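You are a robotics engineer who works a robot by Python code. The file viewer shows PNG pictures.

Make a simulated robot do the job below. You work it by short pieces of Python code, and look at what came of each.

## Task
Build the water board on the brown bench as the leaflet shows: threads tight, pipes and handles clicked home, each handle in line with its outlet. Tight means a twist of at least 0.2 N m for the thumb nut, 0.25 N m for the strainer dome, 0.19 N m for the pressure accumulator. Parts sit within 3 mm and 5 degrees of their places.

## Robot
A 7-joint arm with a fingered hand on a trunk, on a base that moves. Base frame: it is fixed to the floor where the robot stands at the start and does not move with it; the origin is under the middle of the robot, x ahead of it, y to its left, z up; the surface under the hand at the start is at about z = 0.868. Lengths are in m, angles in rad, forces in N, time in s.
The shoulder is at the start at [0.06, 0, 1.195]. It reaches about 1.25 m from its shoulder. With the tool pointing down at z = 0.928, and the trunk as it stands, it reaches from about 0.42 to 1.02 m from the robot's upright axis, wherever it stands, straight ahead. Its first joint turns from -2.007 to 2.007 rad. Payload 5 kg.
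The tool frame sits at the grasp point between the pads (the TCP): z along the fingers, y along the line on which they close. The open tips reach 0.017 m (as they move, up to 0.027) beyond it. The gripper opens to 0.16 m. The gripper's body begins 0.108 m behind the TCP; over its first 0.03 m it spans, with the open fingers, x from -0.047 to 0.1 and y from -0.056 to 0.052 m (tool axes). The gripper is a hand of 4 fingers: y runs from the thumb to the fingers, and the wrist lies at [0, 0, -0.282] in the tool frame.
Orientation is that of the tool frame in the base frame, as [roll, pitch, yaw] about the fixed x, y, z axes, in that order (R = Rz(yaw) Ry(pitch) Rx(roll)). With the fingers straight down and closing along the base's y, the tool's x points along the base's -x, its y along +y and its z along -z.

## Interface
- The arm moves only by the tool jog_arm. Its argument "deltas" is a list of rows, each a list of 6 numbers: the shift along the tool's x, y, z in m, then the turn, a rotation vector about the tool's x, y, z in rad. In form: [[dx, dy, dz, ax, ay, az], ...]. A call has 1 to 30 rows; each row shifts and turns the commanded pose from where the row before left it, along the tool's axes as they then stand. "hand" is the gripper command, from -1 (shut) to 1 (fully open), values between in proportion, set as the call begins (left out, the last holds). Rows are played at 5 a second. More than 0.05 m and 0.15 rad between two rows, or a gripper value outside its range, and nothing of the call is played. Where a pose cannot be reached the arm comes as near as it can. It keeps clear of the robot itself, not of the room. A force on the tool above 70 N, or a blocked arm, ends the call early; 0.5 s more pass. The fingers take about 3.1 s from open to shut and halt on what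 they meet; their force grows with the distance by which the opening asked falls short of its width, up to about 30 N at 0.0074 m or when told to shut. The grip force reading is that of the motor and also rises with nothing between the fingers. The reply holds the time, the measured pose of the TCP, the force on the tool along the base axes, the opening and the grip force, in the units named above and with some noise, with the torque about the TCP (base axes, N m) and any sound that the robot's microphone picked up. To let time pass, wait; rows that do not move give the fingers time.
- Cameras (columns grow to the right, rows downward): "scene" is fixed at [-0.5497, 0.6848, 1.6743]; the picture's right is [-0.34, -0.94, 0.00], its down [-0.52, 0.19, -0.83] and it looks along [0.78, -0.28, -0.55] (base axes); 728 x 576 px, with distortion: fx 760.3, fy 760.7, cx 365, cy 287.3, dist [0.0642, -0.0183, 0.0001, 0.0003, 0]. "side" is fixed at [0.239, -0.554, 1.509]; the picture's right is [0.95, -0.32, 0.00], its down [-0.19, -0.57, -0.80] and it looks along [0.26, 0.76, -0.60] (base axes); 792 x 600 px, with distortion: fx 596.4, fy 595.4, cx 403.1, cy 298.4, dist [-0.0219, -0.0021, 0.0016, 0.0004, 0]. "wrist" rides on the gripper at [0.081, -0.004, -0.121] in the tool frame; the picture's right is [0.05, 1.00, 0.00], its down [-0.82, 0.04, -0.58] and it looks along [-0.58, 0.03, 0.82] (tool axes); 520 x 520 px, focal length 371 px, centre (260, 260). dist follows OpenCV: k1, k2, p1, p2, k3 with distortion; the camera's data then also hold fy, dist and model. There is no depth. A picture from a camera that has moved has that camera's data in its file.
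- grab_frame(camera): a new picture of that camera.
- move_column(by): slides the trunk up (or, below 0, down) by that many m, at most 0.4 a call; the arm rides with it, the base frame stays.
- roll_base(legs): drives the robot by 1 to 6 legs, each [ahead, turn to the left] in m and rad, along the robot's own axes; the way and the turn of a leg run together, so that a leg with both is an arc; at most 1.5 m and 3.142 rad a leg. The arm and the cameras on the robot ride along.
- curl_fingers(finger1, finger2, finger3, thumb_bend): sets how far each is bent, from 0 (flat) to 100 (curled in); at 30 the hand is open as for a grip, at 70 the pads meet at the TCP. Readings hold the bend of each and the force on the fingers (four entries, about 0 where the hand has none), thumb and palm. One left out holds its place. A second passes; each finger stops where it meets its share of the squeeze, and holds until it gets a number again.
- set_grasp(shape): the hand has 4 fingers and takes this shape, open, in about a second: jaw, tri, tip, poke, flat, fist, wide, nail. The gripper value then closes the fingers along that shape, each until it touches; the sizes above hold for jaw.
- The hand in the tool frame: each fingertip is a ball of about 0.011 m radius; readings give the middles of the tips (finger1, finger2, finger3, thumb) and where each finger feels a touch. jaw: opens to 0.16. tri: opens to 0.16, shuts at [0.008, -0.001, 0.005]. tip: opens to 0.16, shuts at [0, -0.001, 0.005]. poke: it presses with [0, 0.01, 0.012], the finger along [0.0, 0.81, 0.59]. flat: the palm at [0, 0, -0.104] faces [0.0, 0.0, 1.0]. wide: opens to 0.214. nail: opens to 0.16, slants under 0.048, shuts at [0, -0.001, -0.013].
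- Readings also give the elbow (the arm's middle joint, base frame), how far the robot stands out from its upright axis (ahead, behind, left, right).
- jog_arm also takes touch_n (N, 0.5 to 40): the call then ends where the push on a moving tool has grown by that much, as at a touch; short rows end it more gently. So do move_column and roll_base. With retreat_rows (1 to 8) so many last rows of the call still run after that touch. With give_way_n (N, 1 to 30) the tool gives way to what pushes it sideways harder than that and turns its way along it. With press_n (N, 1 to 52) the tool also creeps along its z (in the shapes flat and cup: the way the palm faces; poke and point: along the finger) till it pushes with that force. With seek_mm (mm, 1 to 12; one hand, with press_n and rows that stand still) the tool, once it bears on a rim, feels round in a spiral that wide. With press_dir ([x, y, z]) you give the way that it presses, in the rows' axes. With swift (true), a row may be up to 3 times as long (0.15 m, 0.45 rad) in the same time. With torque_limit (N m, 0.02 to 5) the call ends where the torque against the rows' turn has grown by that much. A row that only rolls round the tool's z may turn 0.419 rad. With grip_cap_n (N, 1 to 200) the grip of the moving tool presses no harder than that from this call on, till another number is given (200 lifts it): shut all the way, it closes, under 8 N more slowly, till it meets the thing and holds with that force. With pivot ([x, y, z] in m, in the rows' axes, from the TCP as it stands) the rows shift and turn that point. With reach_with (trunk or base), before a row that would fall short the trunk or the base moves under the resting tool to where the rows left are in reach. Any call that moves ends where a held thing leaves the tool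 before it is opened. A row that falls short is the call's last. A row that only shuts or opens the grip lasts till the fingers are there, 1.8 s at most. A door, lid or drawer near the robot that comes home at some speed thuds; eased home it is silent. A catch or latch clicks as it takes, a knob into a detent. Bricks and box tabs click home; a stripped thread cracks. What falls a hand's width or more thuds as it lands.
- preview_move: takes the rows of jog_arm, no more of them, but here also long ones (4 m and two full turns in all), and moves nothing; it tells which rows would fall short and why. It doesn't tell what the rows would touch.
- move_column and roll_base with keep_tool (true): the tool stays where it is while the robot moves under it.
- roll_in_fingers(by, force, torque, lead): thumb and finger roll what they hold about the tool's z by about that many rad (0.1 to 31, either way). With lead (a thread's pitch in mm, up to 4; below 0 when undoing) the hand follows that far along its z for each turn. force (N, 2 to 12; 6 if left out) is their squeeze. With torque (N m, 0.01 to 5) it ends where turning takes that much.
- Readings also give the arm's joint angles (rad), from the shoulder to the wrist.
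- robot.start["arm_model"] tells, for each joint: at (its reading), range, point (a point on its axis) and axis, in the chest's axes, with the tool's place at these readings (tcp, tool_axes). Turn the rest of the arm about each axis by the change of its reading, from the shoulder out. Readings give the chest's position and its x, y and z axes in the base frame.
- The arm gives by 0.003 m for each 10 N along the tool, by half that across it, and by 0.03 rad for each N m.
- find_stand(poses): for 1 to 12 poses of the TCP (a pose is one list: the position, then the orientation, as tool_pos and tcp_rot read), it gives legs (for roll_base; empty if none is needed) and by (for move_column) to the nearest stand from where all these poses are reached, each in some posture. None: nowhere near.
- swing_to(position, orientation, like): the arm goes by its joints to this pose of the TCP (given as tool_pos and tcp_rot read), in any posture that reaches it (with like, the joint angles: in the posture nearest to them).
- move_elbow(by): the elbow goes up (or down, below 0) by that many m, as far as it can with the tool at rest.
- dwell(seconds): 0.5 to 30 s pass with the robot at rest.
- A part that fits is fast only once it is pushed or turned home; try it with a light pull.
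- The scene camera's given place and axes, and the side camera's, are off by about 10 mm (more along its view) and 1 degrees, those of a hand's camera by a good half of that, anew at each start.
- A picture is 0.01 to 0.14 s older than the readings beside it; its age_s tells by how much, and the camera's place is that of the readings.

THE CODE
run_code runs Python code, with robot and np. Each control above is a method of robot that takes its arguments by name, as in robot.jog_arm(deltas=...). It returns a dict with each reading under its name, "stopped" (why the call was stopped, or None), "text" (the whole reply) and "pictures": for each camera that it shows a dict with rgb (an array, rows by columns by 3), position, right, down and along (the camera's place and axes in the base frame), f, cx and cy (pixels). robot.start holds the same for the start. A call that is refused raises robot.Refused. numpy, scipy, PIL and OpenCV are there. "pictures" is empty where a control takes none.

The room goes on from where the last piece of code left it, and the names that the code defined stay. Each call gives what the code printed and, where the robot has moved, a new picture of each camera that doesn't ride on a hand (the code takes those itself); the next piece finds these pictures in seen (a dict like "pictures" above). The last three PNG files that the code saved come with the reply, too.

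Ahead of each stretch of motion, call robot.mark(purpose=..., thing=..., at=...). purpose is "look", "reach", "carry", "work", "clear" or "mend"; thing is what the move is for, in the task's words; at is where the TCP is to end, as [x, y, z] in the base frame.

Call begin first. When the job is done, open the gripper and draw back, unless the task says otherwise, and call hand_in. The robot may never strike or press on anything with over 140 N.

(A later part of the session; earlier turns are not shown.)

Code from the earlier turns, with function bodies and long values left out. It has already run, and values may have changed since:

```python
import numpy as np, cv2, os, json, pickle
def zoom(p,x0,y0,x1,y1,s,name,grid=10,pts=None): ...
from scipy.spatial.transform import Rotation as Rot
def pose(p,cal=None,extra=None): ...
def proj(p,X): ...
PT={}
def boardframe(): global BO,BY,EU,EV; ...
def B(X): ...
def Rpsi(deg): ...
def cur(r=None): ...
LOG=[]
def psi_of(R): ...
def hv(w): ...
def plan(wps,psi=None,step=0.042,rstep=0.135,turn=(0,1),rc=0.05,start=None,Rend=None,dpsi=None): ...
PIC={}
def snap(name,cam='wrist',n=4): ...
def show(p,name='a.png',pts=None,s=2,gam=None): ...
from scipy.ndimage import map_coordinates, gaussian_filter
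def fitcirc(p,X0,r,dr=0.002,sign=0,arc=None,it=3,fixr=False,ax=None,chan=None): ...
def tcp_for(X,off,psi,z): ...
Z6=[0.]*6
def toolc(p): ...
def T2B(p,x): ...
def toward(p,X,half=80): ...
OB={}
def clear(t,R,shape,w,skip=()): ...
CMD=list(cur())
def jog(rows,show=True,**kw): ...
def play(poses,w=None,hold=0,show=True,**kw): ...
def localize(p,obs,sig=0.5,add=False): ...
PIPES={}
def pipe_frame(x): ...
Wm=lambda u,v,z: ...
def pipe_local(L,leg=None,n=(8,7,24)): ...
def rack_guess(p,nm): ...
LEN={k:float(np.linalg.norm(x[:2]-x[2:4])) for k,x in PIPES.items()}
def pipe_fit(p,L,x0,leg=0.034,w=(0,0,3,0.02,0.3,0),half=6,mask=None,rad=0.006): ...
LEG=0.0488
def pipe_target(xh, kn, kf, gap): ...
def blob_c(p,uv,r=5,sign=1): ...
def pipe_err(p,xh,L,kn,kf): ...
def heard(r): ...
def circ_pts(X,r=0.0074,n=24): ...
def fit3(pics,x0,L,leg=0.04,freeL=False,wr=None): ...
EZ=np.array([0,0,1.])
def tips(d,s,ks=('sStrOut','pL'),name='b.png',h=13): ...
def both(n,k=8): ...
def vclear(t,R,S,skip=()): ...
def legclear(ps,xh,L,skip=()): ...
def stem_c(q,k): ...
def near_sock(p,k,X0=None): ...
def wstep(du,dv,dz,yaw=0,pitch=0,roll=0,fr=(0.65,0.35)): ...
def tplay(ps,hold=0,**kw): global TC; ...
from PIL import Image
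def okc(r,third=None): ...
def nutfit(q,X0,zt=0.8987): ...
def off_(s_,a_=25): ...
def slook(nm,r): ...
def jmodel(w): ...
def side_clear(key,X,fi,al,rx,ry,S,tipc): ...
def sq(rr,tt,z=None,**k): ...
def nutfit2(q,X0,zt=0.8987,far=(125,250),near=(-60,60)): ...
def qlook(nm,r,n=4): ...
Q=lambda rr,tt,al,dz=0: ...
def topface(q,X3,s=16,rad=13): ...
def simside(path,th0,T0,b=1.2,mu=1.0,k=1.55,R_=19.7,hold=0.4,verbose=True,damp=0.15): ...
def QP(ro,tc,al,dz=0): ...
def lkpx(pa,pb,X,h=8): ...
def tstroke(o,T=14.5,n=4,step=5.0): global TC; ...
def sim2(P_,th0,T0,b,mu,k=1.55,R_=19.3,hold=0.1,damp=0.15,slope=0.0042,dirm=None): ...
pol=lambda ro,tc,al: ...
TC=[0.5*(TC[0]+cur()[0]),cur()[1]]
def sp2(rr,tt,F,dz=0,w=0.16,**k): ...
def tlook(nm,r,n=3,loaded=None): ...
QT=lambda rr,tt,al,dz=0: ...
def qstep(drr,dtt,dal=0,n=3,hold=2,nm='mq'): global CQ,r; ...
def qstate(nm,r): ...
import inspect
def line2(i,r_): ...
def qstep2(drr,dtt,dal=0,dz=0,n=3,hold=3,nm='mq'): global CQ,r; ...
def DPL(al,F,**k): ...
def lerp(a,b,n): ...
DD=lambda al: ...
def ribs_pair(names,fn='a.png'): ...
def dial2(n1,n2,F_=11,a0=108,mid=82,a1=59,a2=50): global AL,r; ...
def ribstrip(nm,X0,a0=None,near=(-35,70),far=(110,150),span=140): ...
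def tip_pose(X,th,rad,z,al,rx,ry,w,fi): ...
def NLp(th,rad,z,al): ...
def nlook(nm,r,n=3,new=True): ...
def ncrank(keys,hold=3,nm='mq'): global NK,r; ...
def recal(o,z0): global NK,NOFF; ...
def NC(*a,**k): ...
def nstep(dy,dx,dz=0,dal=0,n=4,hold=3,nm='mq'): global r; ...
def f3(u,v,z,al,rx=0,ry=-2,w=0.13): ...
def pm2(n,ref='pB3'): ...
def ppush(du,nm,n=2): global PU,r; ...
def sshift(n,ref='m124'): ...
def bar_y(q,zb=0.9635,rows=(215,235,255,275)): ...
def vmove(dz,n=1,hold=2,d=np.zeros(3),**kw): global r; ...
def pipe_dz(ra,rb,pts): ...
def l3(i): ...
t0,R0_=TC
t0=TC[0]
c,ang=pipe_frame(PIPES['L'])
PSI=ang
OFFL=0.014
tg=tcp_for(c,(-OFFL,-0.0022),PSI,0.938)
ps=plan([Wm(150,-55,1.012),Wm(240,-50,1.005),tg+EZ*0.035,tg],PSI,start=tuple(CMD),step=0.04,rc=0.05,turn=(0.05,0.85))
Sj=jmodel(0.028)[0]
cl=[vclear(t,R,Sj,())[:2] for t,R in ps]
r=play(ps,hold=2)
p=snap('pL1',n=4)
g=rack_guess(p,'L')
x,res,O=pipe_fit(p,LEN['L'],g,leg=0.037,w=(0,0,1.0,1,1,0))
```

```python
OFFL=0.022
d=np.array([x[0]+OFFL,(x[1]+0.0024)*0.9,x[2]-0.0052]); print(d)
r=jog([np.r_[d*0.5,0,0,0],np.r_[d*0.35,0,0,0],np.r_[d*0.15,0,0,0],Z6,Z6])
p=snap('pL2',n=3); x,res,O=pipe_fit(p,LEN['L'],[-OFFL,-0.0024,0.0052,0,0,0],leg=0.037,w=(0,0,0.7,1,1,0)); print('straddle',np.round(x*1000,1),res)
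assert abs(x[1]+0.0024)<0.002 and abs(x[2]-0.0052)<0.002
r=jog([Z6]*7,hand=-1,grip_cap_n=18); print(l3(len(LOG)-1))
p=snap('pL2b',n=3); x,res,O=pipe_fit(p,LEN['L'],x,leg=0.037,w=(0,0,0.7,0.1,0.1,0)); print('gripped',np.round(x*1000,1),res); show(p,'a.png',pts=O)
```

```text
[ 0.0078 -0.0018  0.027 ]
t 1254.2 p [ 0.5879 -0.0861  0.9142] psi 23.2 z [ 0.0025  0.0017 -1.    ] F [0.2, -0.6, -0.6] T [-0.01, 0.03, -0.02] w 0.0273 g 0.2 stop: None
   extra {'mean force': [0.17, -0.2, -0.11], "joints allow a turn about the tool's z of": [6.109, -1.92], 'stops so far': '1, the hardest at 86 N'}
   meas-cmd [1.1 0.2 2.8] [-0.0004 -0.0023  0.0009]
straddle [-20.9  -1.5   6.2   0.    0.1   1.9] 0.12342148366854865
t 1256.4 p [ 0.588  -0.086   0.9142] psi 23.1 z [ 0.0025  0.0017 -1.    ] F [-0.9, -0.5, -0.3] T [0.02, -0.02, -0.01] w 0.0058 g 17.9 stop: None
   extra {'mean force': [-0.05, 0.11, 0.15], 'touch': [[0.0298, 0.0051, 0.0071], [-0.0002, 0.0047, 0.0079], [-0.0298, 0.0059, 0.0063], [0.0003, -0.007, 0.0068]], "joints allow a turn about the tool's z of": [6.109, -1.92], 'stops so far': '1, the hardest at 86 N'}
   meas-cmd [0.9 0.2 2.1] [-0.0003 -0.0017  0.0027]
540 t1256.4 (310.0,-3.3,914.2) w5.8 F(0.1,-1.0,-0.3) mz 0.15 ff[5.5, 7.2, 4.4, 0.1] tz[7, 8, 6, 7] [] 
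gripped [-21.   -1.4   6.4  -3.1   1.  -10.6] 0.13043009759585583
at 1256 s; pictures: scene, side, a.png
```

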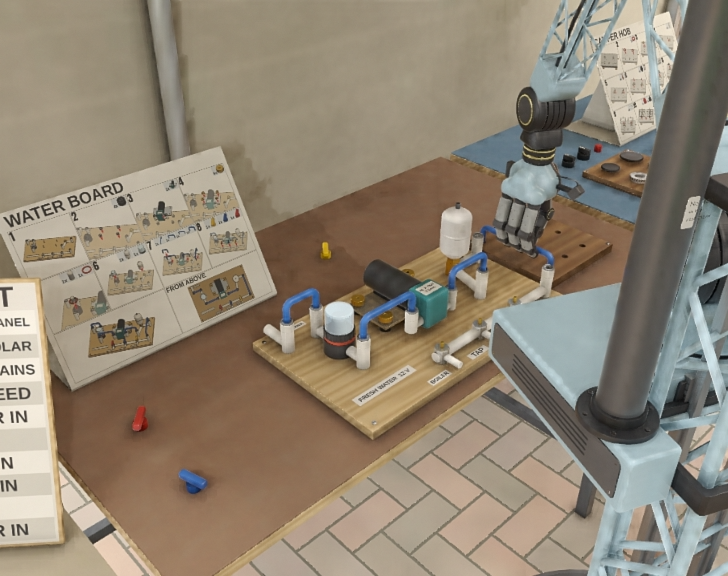

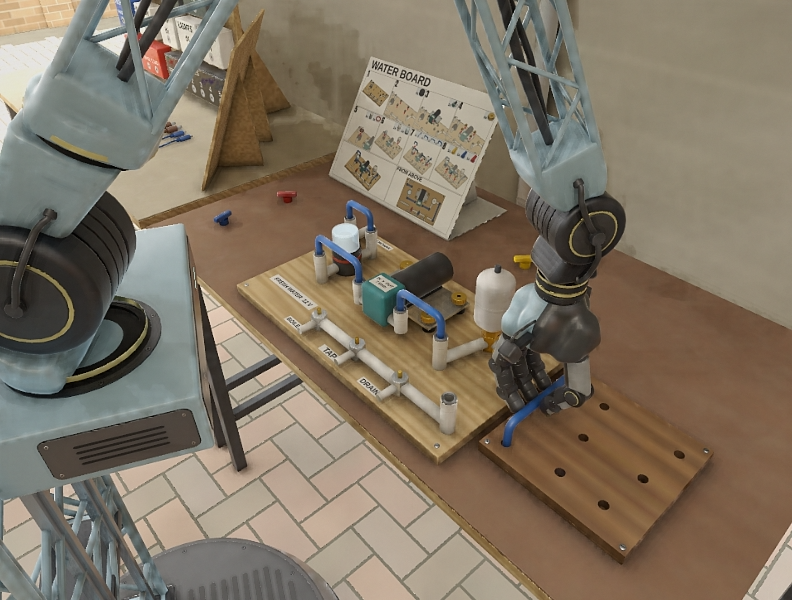

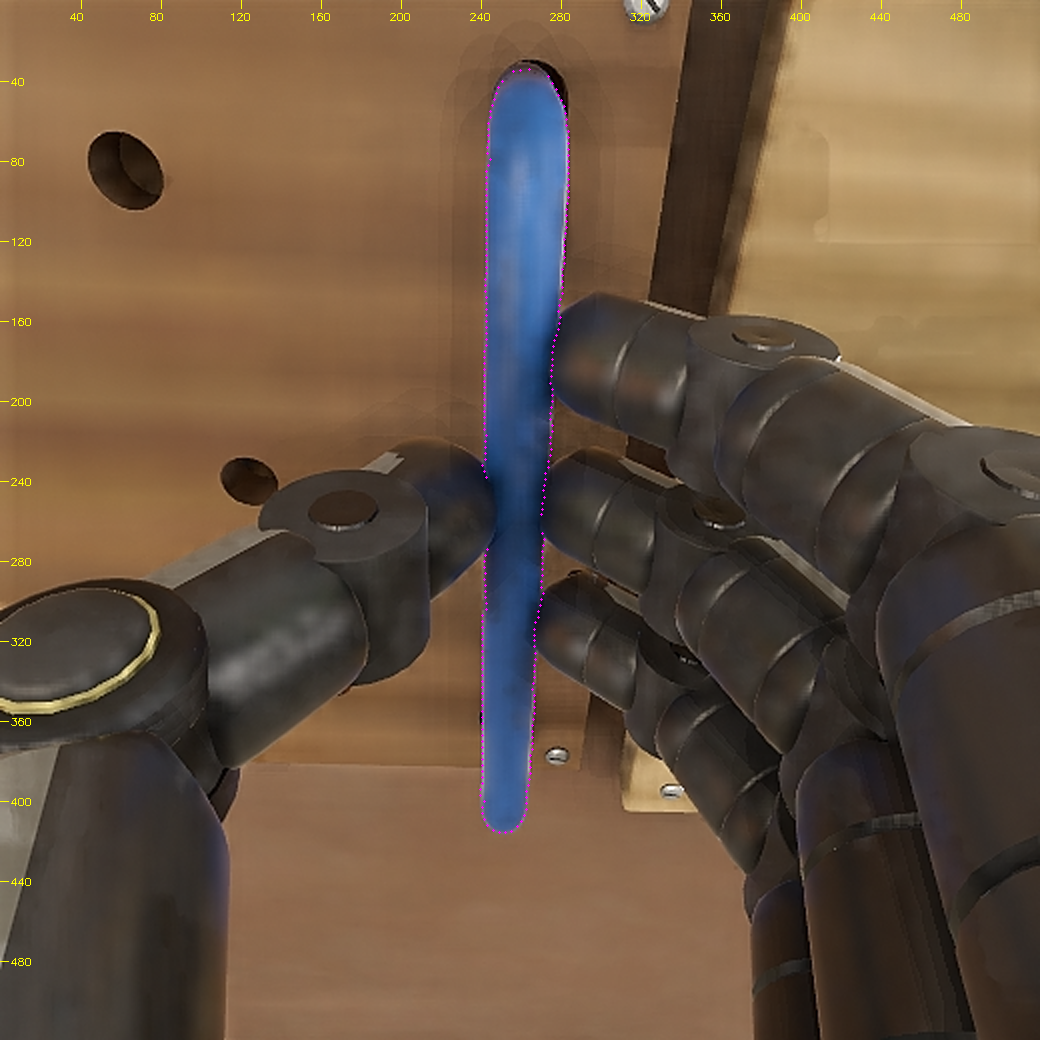

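```python
XH=x.copy(); XH[3]=0
for k in ('pipe','leg1','leg2'): OB.pop(k+'L',None)
tg,Rg=pipe_target(XH,'sMan','sAccOut',0.011); tilt=Rot.from_matrix(Rpsi(psi_of(Rg)).T@Rg).as_rotvec(); print(B(tg),psi_of(Rg),tilt)
CMD[0]=cur()[0].copy()
t0=CMD[0]; lift=[(t0+EZ*h,CMD[1]) for h in (0.003,0.009,0.018)]
ps=lift+plan([t0+EZ*0.06,tg+EZ*0.006+0.035*EU+0.018*EV,tg+EZ*0.004,tg],psi_of(Rg),start=lift[-1],step=0.022,rc=0.03,Rend=tilt)
print(legclear(ps,XH,LEN['L'],('rack',))); print([vclear(t,R,jmodel(0.008)[0],())[:2] for t,R in ps])
robot.mark(purpose='carry',thing='long pipe (accumulator to manifold)',at=[float(tg[0]),float(tg[1]),0.970])
r=play(ps,hold=2,grip_cap_n=15); print(l3(len(LOG)-1))
p=snap('pL3',n=8); both('pL3',10); x,res,O=pipe_fit(p,LEN['L'],XH,leg=0.048,w=(0,0,2,0.01,0.1,0)); print('held',np.round(x*1000,1),res); show(p,'a.png',pts=O)
Image.fromarray(tips(PIC['pL3s'],PIC['pL3c'],('sMan','sAccOut'),h=16)).save('b.png')
```

```text
[236.088  -42.9563 995.1705] 22.643403647511146 [-0.    -0.001  0.   ]
[(42.7, 'board'), (42.7, 'board'), (43.6, 'board'), (46.7, 'board'), (55.9, 'board'), (51.7, 'sAccOut'), (34.6, 'sAccOut'), (18.7, 'sAccOut'), (9.1, 'sAccOut'), (5.0, 'sAccOut')]
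[(28.9, 'sAccOut'), (30.9, 'sAccOut'), (33.9, 'sAccOut'), (38.7, 'sAccOut'), (50.6, 'sAccOut'), (55.7, 'acc'), (52.6, 'acc'), (47.7, 'acc'), (43.7, 'acc'), (42.5, 'acc')]
t 1259.0 p [ 0.5206 -0.0347  0.9942] psi 22.7 z [-0.0028  0.0016 -1.    ] F [-0.1, 0.4, 0.4] T [0.0, 0.03, 0.0] w 0.0058 g 15.1 stop: None
   extra {'mean force': [-0.66, 0.35, 0.05], 'touch': [[0.0296, 0.0051, 0.0067], [0.0001, 0.0045, 0.0077], [-0.0303, 0.0065, 0.0058], [-0.0004, -0.0064, 0.0062]], "joints allow a turn about the tool's z of": [6.109, -2.094], 'stops so far': '1, the hardest at 86 N'}
   meas-cmd [-1.7 -0.9 -1. ] [-0.0026  0.003  -0.0014]
   err mm [-1.7 -0.9 -1. ] rows 10
541 t1259.0 (236.3,-44.9,994.2) w5.8 F(-0.4,0.1,0.4) mz 0.05 ff[5.1, 6.2, 4.6, 0.1] tz[7, 8, 6, 6] [] 
held [-20.6  -1.3   6.8   2.7 -16.8 -14.7] 0.11818056716085068
at 1259 s; pictures: scene, side, a.png, b.png
```

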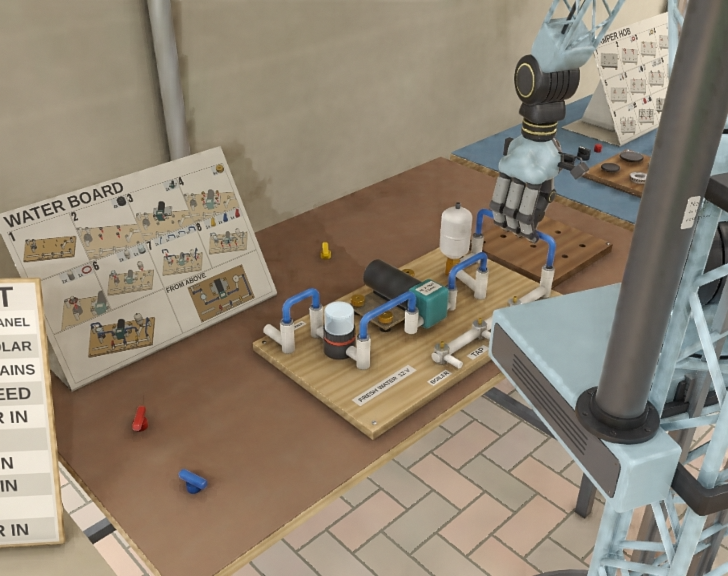

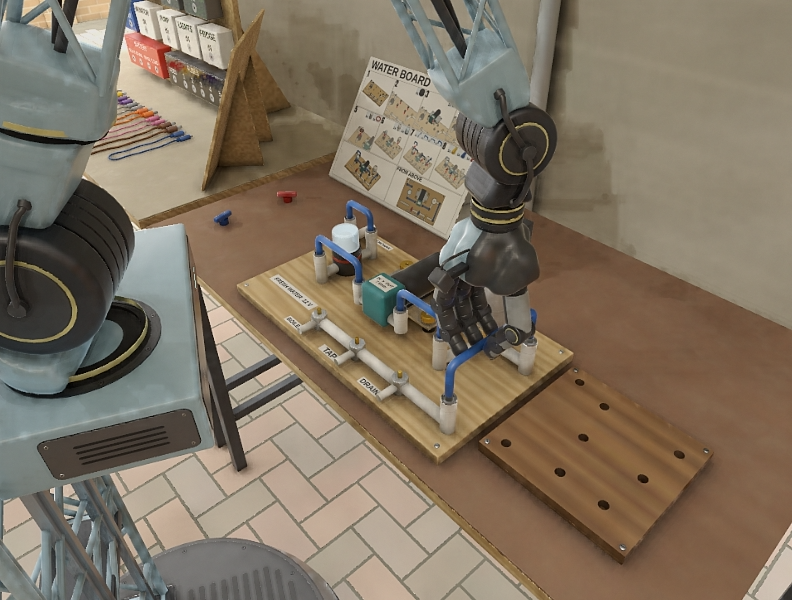

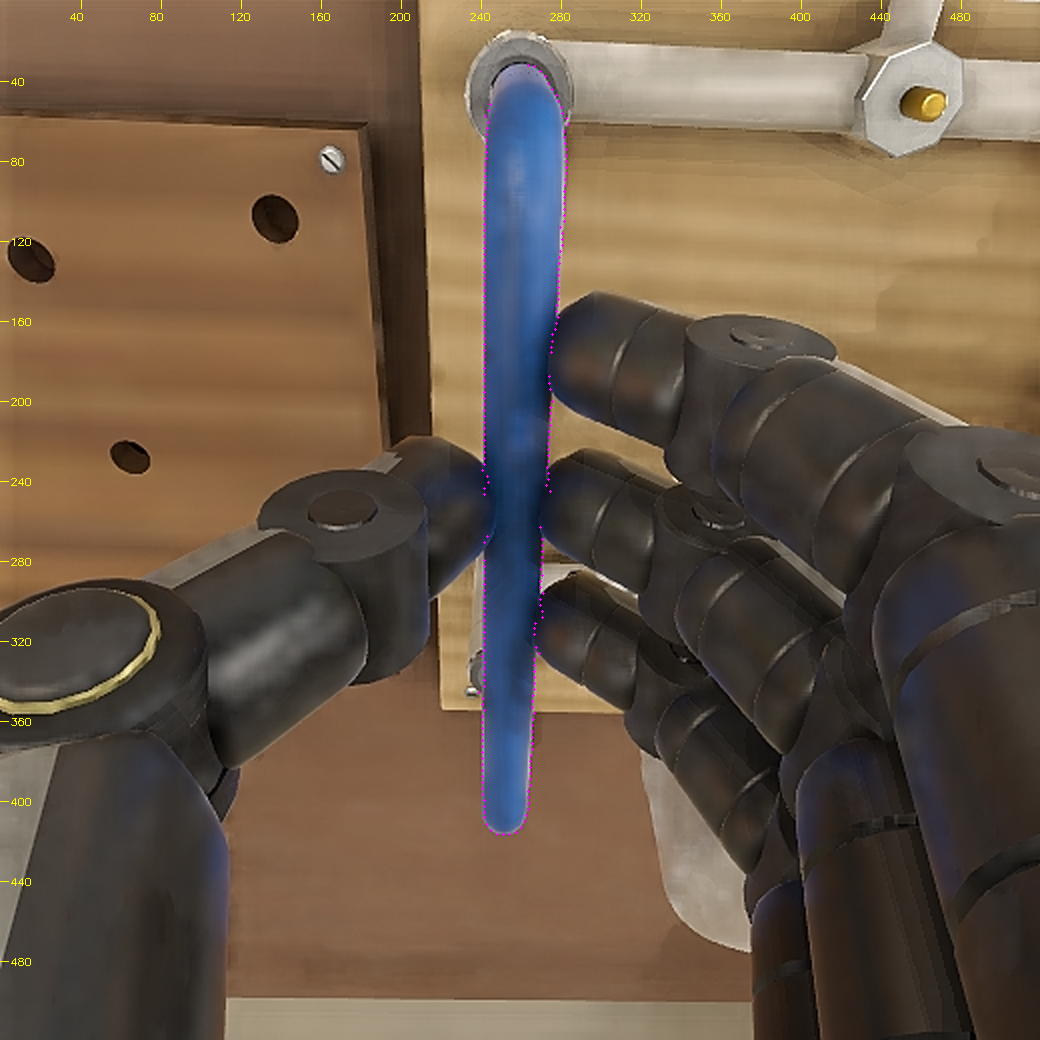

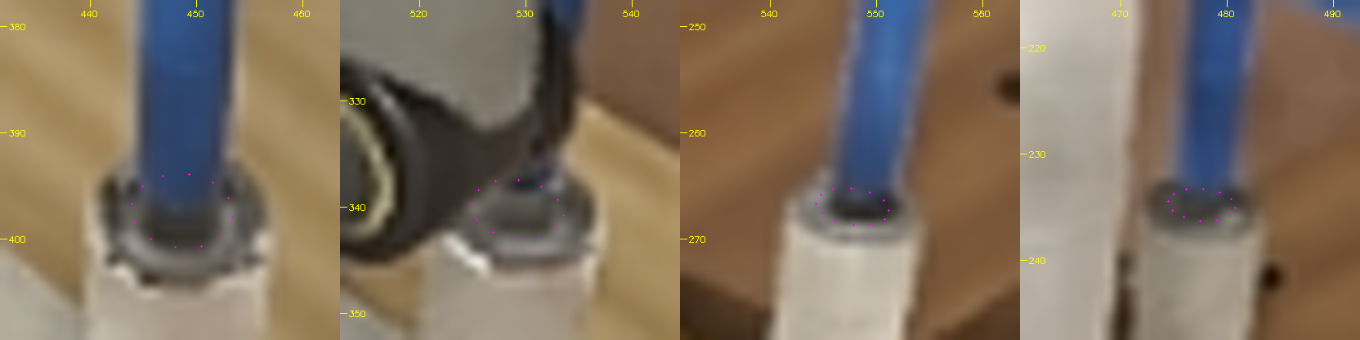

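```python
def world_pipe(x,L,leg):
    return x[:3]+pipe_local(L,leg)@(Rpsi(WPSI)@Rot.from_rotvec(x[3:6]).as_matrix()).T
WPSI=23.25
def locL(p):
    q=dict(p); q.pop('extra',None); o={}
    for k,r_ in [('rNL',6.0)]: o[k]=blob_c(q,proj(q,PT[k]),r_+2); o[k]=blob_c(q,o[k],r_)
    o['v3']=stem_c(q,'v3'); X2,E=near_sock(q,'sMan'); 
    X1=fitcirc(q,PT['sMan'],0.0105,dr=0.0018,sign=0,it=3,fixr=True,arc=(toward(q,PT['sMan'],0)[0]-115,toward(q,PT['sMan'],0)[0]+115))[0]; o['sMan']=tuple(proj(q,X1))
    localize(p,o); return o
def cyl_c(q,X,rad,zs,sign_ch,half=3.0):
    # centre offset (mm, across the view) of an upright cylinder's two edges from the upright through X
    C=pose(q)[0]; d=(X-C)[:2]; d/=np.linalg.norm(d); n=np.r_[d[1],-d[0],0]; s=np.arange(-rad*1000-half-2,rad*1000+half+2.01,0.1); prof=0
    for z in zs:
        uv=proj(q,np.r_[X[:2],z]+s[:,None]/1000*n); im=q['rgb'].astype(float)@np.array(sign_ch); prof=prof+map_coordinates(im,[uv[:,1],uv[:,0]],order=3)
    g=np.gradient(gaussian_filter(prof/len(zs),3)); o=[]
    for sg,c0 in ((1,-rad*1000),(-1,rad*1000)):
        m=np.abs(s-c0)<half; gg=np.where(m,g*sg,-1e9); j=gg.argmax(); w=np.clip(gg-gg[j]*0.4,0,None)*(np.abs(s-s[j])<1.5); o.append((s*w).sum()/w.sum())
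    return (o[0]+o[1])/2,(o[1]-o[0])/2,np.array([n@EU,n@EV])
def legs_off(nm,ztip):
    for c,k in (('s','sMan'),('c','sMan'),('c','sAccOut')):
        q=PIC[nm+c]; a=cyl_c(q,PT[k],0.011,np.arange(0.908,0.922,0.001),(0,0.3,1)); b1=cyl_c(q,PT[k],0.006,np.arange(ztip+0.003,ztip+0.012,0.001),(-1,0,1)); b2=cyl_c(q,PT[k],0.006,np.arange(ztip+0.022,ztip+0.032,0.001),(-1,0,1))
        print(c,k,'dir',a[2].round(2),'socket %.2f (r %.1f) leg low %.2f (r %.1f) high %.2f'%(a[0],a[1],b1[0],b1[1],b2[0]),'=> tip off %.2f'%(b1[0]-(b2[0]-b1[0])*0.38-a[0]))
def Lcheck(nm,ztip):
    global XH
    p=PIC[nm]; o=locL(p); x,res,O=pipe_fit(p,LEN['L'],XH,leg=0.048,w=(0,0,2,0.01,0.1,0)); print('held',np.round(x*1000,1),res); XH=x
    en,ef=pipe_err(p,x,LEN['L'],'sMan','sAccOut'); print('uv err (socket - tip)',np.round(np.array([en@EU,en@EV,ef@EU,ef@EV])*1000,2))
    x3,RD=fit3([p,PIC[nm+'s'],PIC[nm+'c']],np.r_[T2B(p,x[:3]),0,0,0],LEN['L'],leg=0.04); legs_off(nm,ztip)
    zoom(p,215,5,305,95,10,'a.png',pts=list(O)+list(o.values())); Image.fromarray(tips(PIC[nm+'s'],PIC[nm+'c'],('sMan','sAccOut'),h=16)).save('b.png'); return x3
x3=Lcheck('pL3',0.938); print(B(PT['sMan']),B(PT['sAccOut']))
```

```text
sMan outer [ 237.77 -108.47  929.04] chamfer [ 237.66 -107.36  929.04] PT [ 237.61 -106.67  929.04] 0.17 0.11
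extra [ 0.2  0.1  0.8  1.4 -0.8 -1.3] res [-0.5 -0.8 -0.3 -0.7  0.7  4.1]
held [-20.7  -1.3   6.9   1.  -16.6 -14.5] 0.11713554198935139
near err [ 0.5 -0.4 -7.3] far err [ 0.9 -1.5 -9.8] leg axis [ 0.014  0.006 -1.   ]
uv err (socket - tip) [0.57 0.33 1.77 0.21]
rot [ 0.02  -0.003 -0.008] L 169.6 near tip [ 238.1 -108.1  938.3] far tip [236.9  61.5 938.8] [(237, 0.16), (44, 0.35), (64, 0.47)]
s sMan dir [0.74 0.67] socket 0.05 (r 11.5) leg low -0.49 (r 5.5) high -0.82 => tip off -0.41
c sMan dir [ 0.51 -0.86] socket 0.91 (r 11.6) leg low 1.50 (r 6.0) high 1.39 => tip off 0.64
c sAccOut dir [ 0.6 -0.8] socket 0.23 (r 11.8) leg low -0.01 (r 5.7) high 0.30 => tip off -0.36
[ 237.6065 -106.6702  929.0372] [237.7689  62.7813 929.0397]
at 1259 s; pictures: a.png, b.png
```

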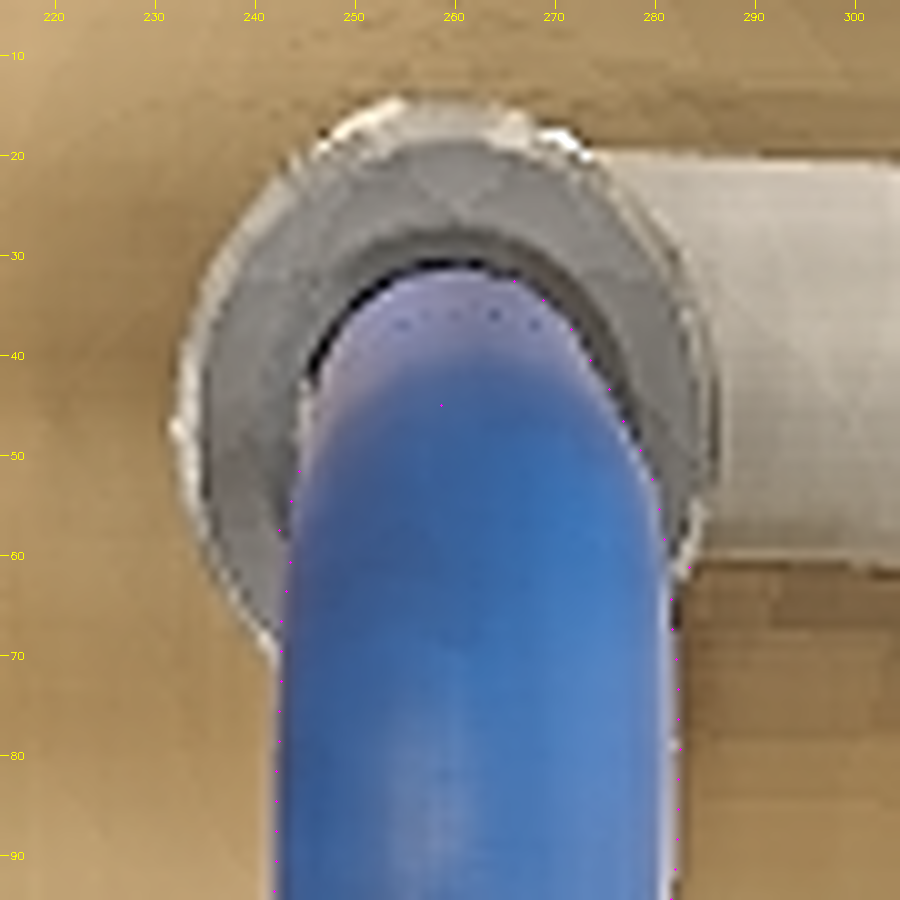

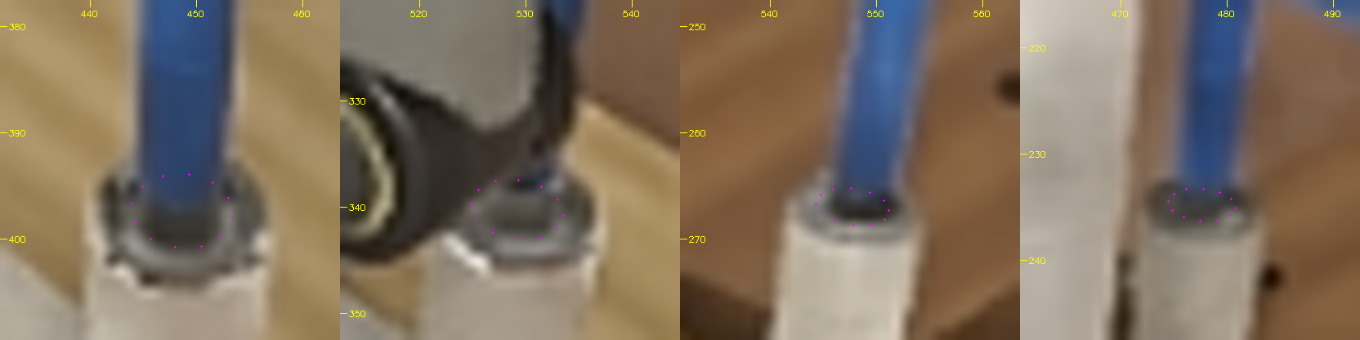

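```python
r=jog(wstep(0.4,0.55,-6.0,yaw=-0.0077)+[Z6]*2,show=False); print(l3(len(LOG)-1))
snap('pL4',n=8); both('pL4',10); x3=Lcheck('pL4',0.9325)
```

```text
542 t1259.9 (237.1,-41.4,986.4) w5.8 F(-0.4,0.8,-0.9) mz -0.31 ff[5.0, 6.3, 4.6, 0.0] tz[7, 6, 6, 5] [] 
sMan outer [ 237.12 -108.17  929.04] chamfer [ 236.93 -107.06  929.04] PT [ 237.61 -106.67  929.04] 0.21 0.09
extra [-0.5  0.3  0.   1.6 -1.2 -2. ] res [-0.8 -0.7 -0.1 -0.8  0.6  4.2]
held [-20.3  -1.3   7.1   4.3 -22.6 -14.7] 0.10417655250813829
near err [-0.8 -0.3 -0.2] far err [-1.  -0.1 -4.1] leg axis [ 0.024  0.003 -1.   ]
uv err (socket - tip) [-0.03 -0.82 -0.33 -0.92]
rot [ 0.021 -0.004  0.002] L 169.6 near tip [ 238.3 -106.8  932.3] far tip [238.8  62.8 932.9] [(230, 0.14), (54, 0.57), (64, 0.5)]
s sMan dir [0.74 0.67] socket 0.05 (r 11.5) leg low 0.37 (r 5.7) high 0.00 => tip off 0.46
c sMan dir [ 0.51 -0.86] socket 0.93 (r 11.6) leg low 0.36 (r 5.8) high 0.49 => tip off -0.62
c sAccOut dir [ 0.6 -0.8] socket 0.26 (r 11.8) leg low -0.05 (r 5.7) high 0.20 => tip off -0.41
at 1260 s; pictures: scene, side, a.png, b.png
```

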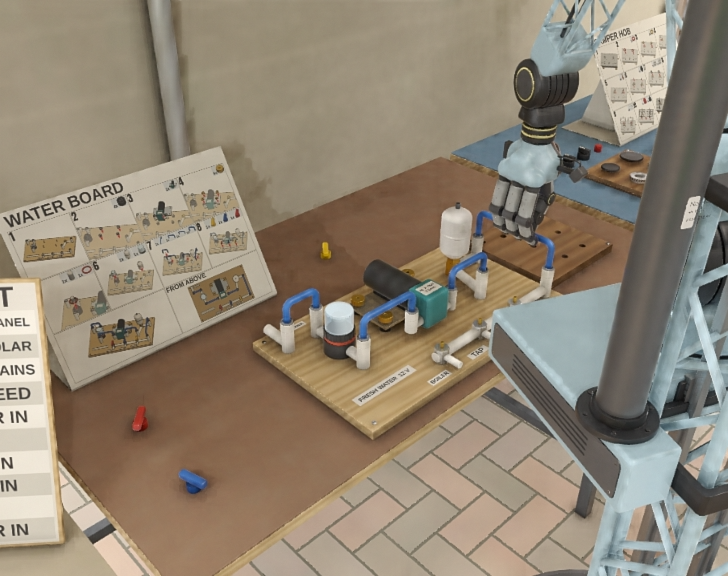

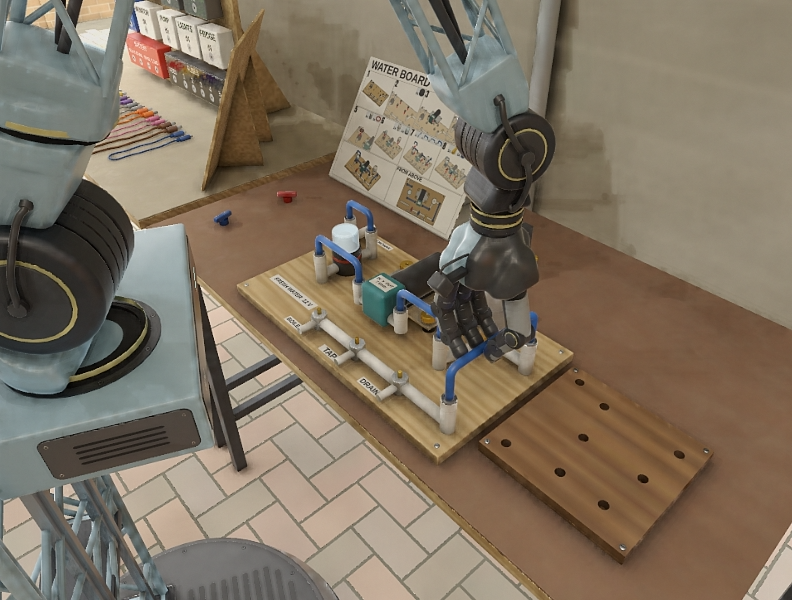

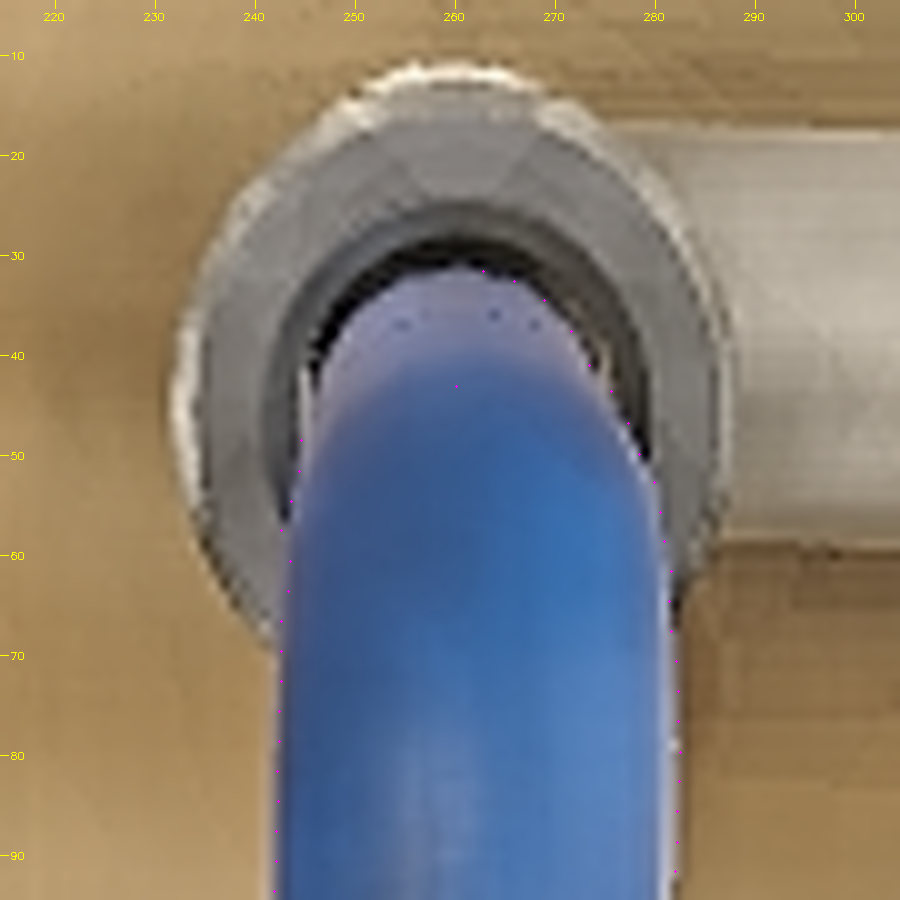

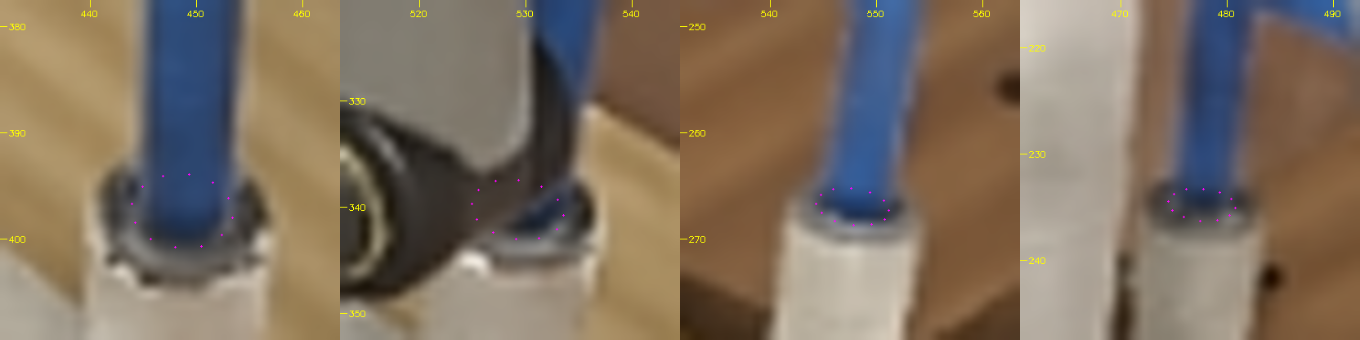

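```python
robot.mark(purpose='work',thing='long pipe (accumulator to manifold)',at=[float(cur()[0][0]),float(cur()[0][1]),0.970])
r=jog(wstep(-0.15,-0.6,-0.8,yaw=0.0025)+wstep(0,0,-14,fr=[0.09,0.09,0.1,0.12,0.15,0.15,0.15,0.15])+[Z6],show=False,touch_n=4); print(l3(len(LOG)-1))
snap('pL5',n=6); both('pL5',8); x3=Lcheck('pL5',0.93)
```

```text
543 t1262.1 (235.7,-43.7,980.9) w5.9 F(-0.4,-0.9,0.6) mz None ff[4.8, 6.6, 5.0, 0.0] tz[6, 6, 7, 6] [] stopped in row 8: the force on
sMan outer [ 237.85 -108.84  929.04] chamfer [ 237.69 -107.59  929.04] PT [ 237.61 -106.67  929.04] 0.2 0.1
extra [ 0.1  0.5  0.   0.6 -0.6 -1. ] res [-0.5 -0.3 -0.1 -0.4  0.4  0.7]
held [-20.4  -1.5   7.3   7.6 -36.3 -12.3] 0.126962597230512
near err [-0.1 -0.4  8. ] far err [-0.2 -0.2  1.5] leg axis [ 0.039  0.006 -0.999]
uv err (socket - tip) [ 0.37 -0.25  0.08 -0.27]
rot [ 0.016 -0.018  0.002] L 169.6 near tip [ 237.5 -107.3  924.4] far tip [238.   62.3 927.4] [(236, 0.16), (52, 0.57), (64, 0.43)]
s sMan dir [0.74 0.67] socket 0.05 (r 11.5) leg low -0.85 (r 6.0) high -0.97 => tip off -0.85
c sMan dir [ 0.51 -0.86] socket 0.94 (r 11.6) leg low 0.74 (r 6.0) high 0.80 => tip off -0.22
c sAccOut dir [ 0.6 -0.8] socket 0.27 (r 11.8) leg low 0.34 (r 5.8) high 0.55 => tip off -0.01
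at 1262 s; pictures: scene, side, a.png, b.png
```

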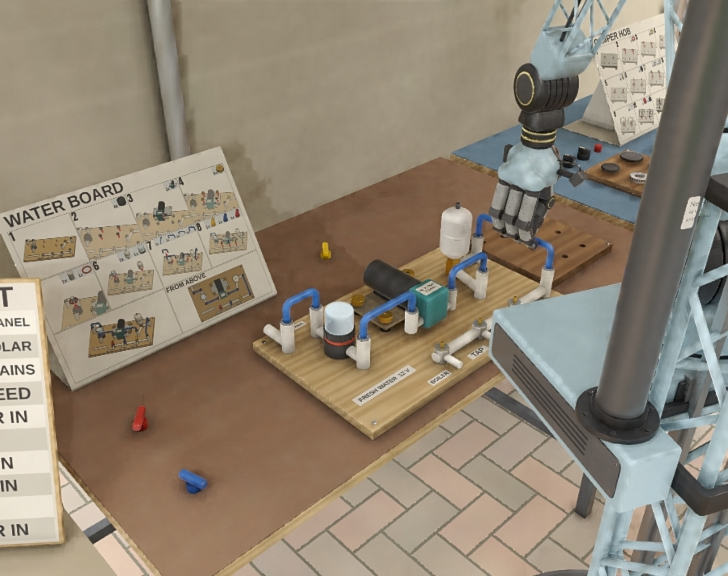

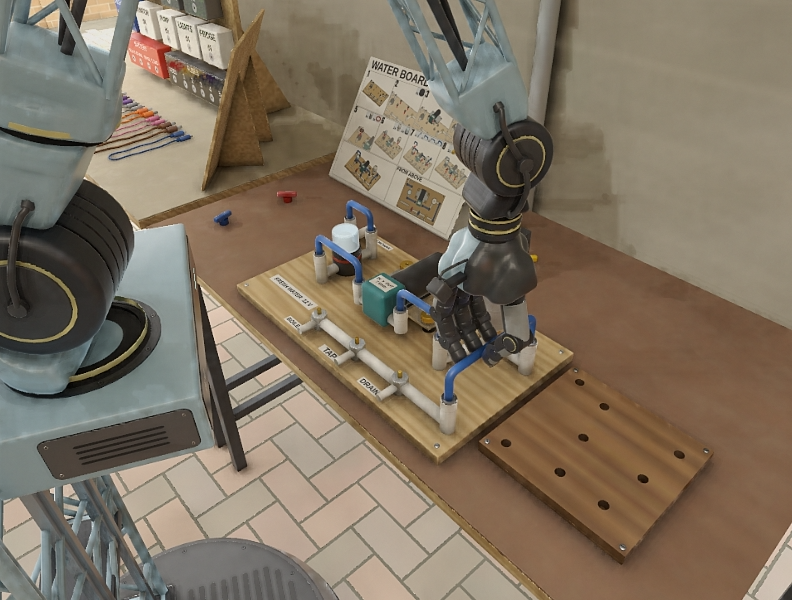

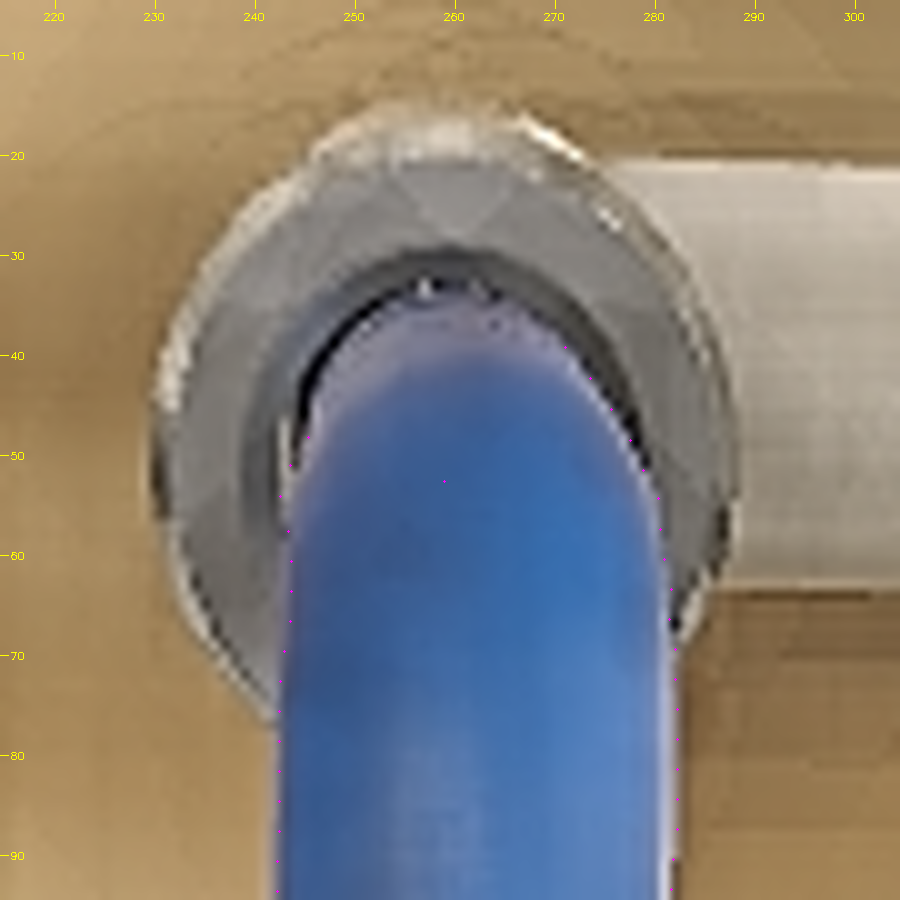

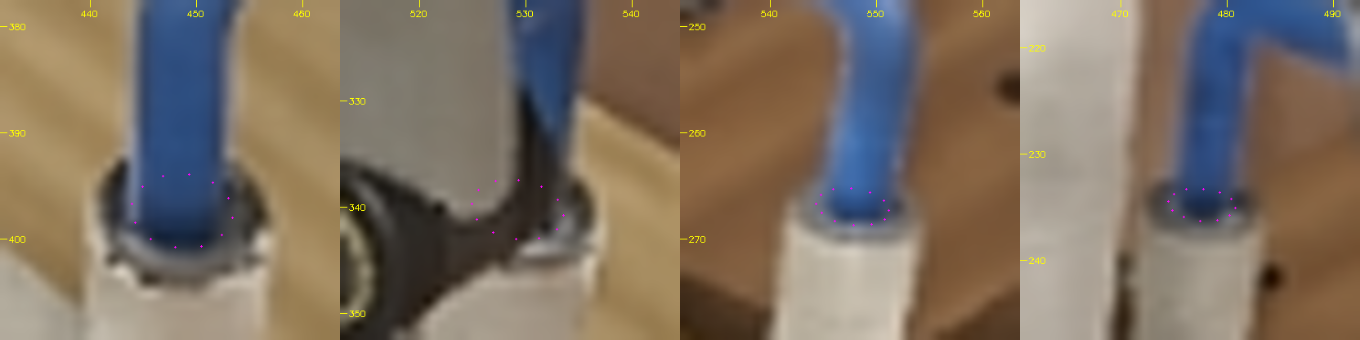

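```python
r=jog(wstep(0.5,0.55,0.2,yaw=0.003,roll=-0.008)+[Z6]*2,show=False); print(l3(len(LOG)-1))
snap('pL6',n=6); both('pL6',8); x3=Lcheck('pL6',0.93)
```

```text
544 t1263.2 (236.7,-43.8,982.2) w6.0 F(0.0,-0.7,0.9) mz 1.45 ff[5.5, 5.7, 4.5, 0.0] tz[6, 7, 6, 5] [] 
sMan outer [ 238.56 -107.72  929.04] chamfer [ 238.52 -108.06  929.04] PT [ 237.61 -106.67  929.04] 0.08 0.05
extra [ 0.8  1.   0.1  0.1 -0.2 -0.9] res [-0.6 -0.2 -0.1 -0.4  0.6  0.7]
held [-20.1  -1.6   7.1   5.9 -45.2  -6.7] 0.10391392426162792
near err [-0.4  0.   7.1] far err [-0.3 -0.1  0.7] leg axis [ 0.038  0.007 -0.999]
uv err (socket - tip) [-0.16 -0.32 -0.03 -0.35]
rot [ 0.014 -0.009 -0.   ] L 169.6 near tip [ 238.  -107.1  925.8] far tip [238.1  62.5 927.3] [(229, 0.14), (44, 0.64), (64, 0.5)]
s sMan dir [0.74 0.67] socket 0.04 (r 11.5) leg low -0.39 (r 5.5) high -0.65 => tip off -0.33
c sMan dir [ 0.51 -0.86] socket 0.94 (r 11.6) leg low 0.75 (r 6.1) high 0.70 => tip off -0.18
c sAccOut dir [ 0.6 -0.8] socket 0.27 (r 11.8) leg low 0.15 (r 5.8) high 0.25 => tip off -0.16
at 1263 s; pictures: scene, side, a.png, b.png
```

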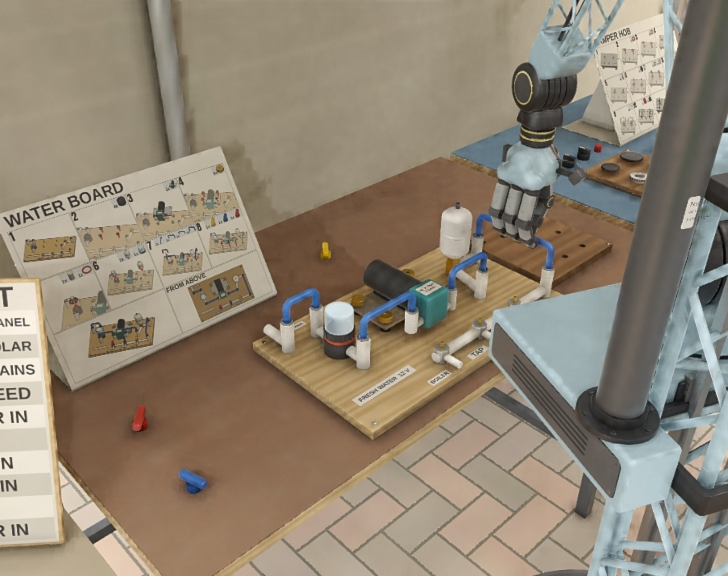

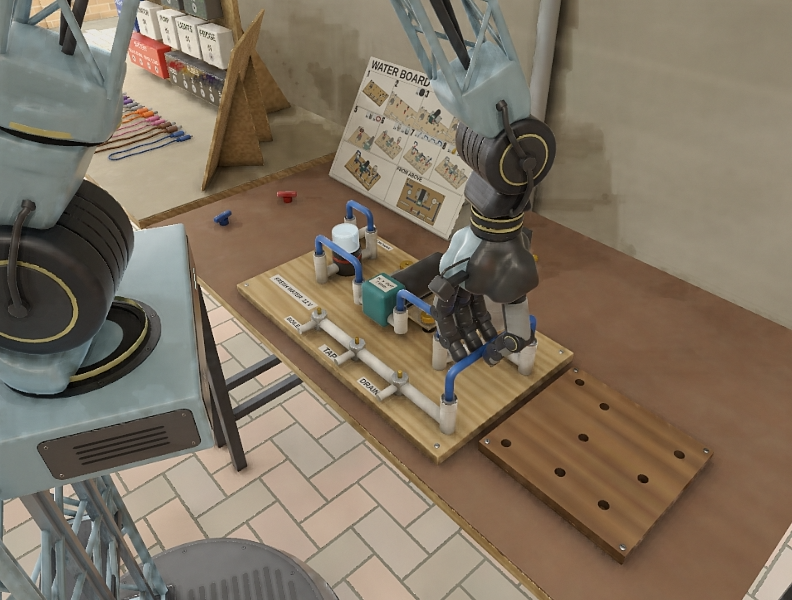

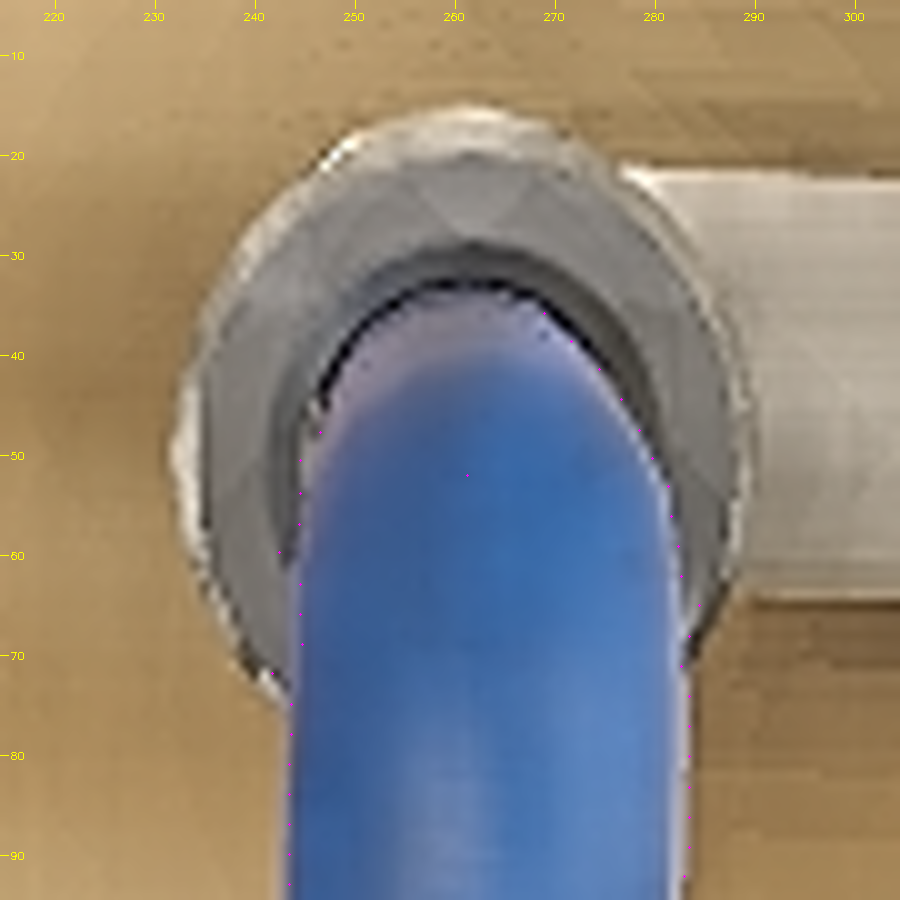

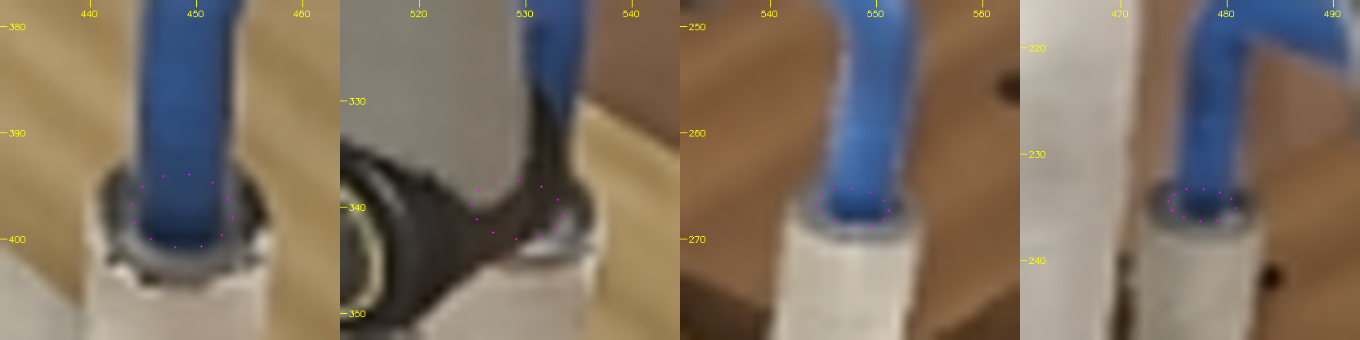

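```python
def bend_z(q,k,zguess,sgn):
    # top edge of the bar 16..26 mm in from the leg at socket k, in a fixed camera
    o=[]
    for s in np.arange(0.014,0.024,0.002):
        X=np.r_[PT[k][:2],0]+sgn*s*EV; zz=np.arange(zguess-0.016,zguess+0.016,0.0001); uv=proj(q,X+zz[:,None]*EZ); im=q['rgb'].astype(float)@np.array([-1,0,1.0])
        pr_=map_coordinates(im,[uv[:,1],uv[:,0]],order=3); g=np.gradient(gaussian_filter(pr_,4)); m=zz>zguess; gg=np.where(m,-g,0); j=gg.argmax(); w=np.clip(gg-0.5*gg[j],0,None)*(np.abs(zz-zz[j])<0.002); o.append((zz*w).sum()/w.sum())
    return round(np.median(o)*1000,2)
for nm,zg in (('pL3',0.987),('pL4',0.981),('pL5',0.975),('pL6',0.975)):
    print(nm,'scene near',bend_z(PIC[nm+'c'],'sMan',zg,1),'far',bend_z(PIC[nm+'c'],'sAccOut',zg,-1),'side near',bend_z(PIC[nm+'s'],'sMan',zg,1), 'tcp',toolc(PIC[nm])[0][2].round(4))
q=PIC['pL6c']; u_=proj(q,Wm(238,-22,0.96)); A_=zoom(q,u_[0]-50,u_[1]-45,u_[0]+50,u_[1]+45,9,'a.png')
q=PIC['pL6']; u_=proj(q,PT['sAccOut']); print(u_); zoom(q,u_[0]-35,u_[1]-45,u_[0]+35,u_[1]+35,11,'b.png',pts=list(proj(q,circ_pts(PT['sAccOut'],0.011,24))))
```

```text
pL3 scene near 993.79 far 993.31 side near 997.67 tcp 0.9933
pL4 scene near 987.31 far 988.47 side near 990.77 tcp 0.987
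pL5 scene near 979.54 far 982.32 side near 984.69 tcp 0.9803
pL6 scene near 981.22 far 982.39 side near 985.29 tcp 0.9811
[250.517  350.9432]
at 1263 s; pictures: a.png, b.png
```

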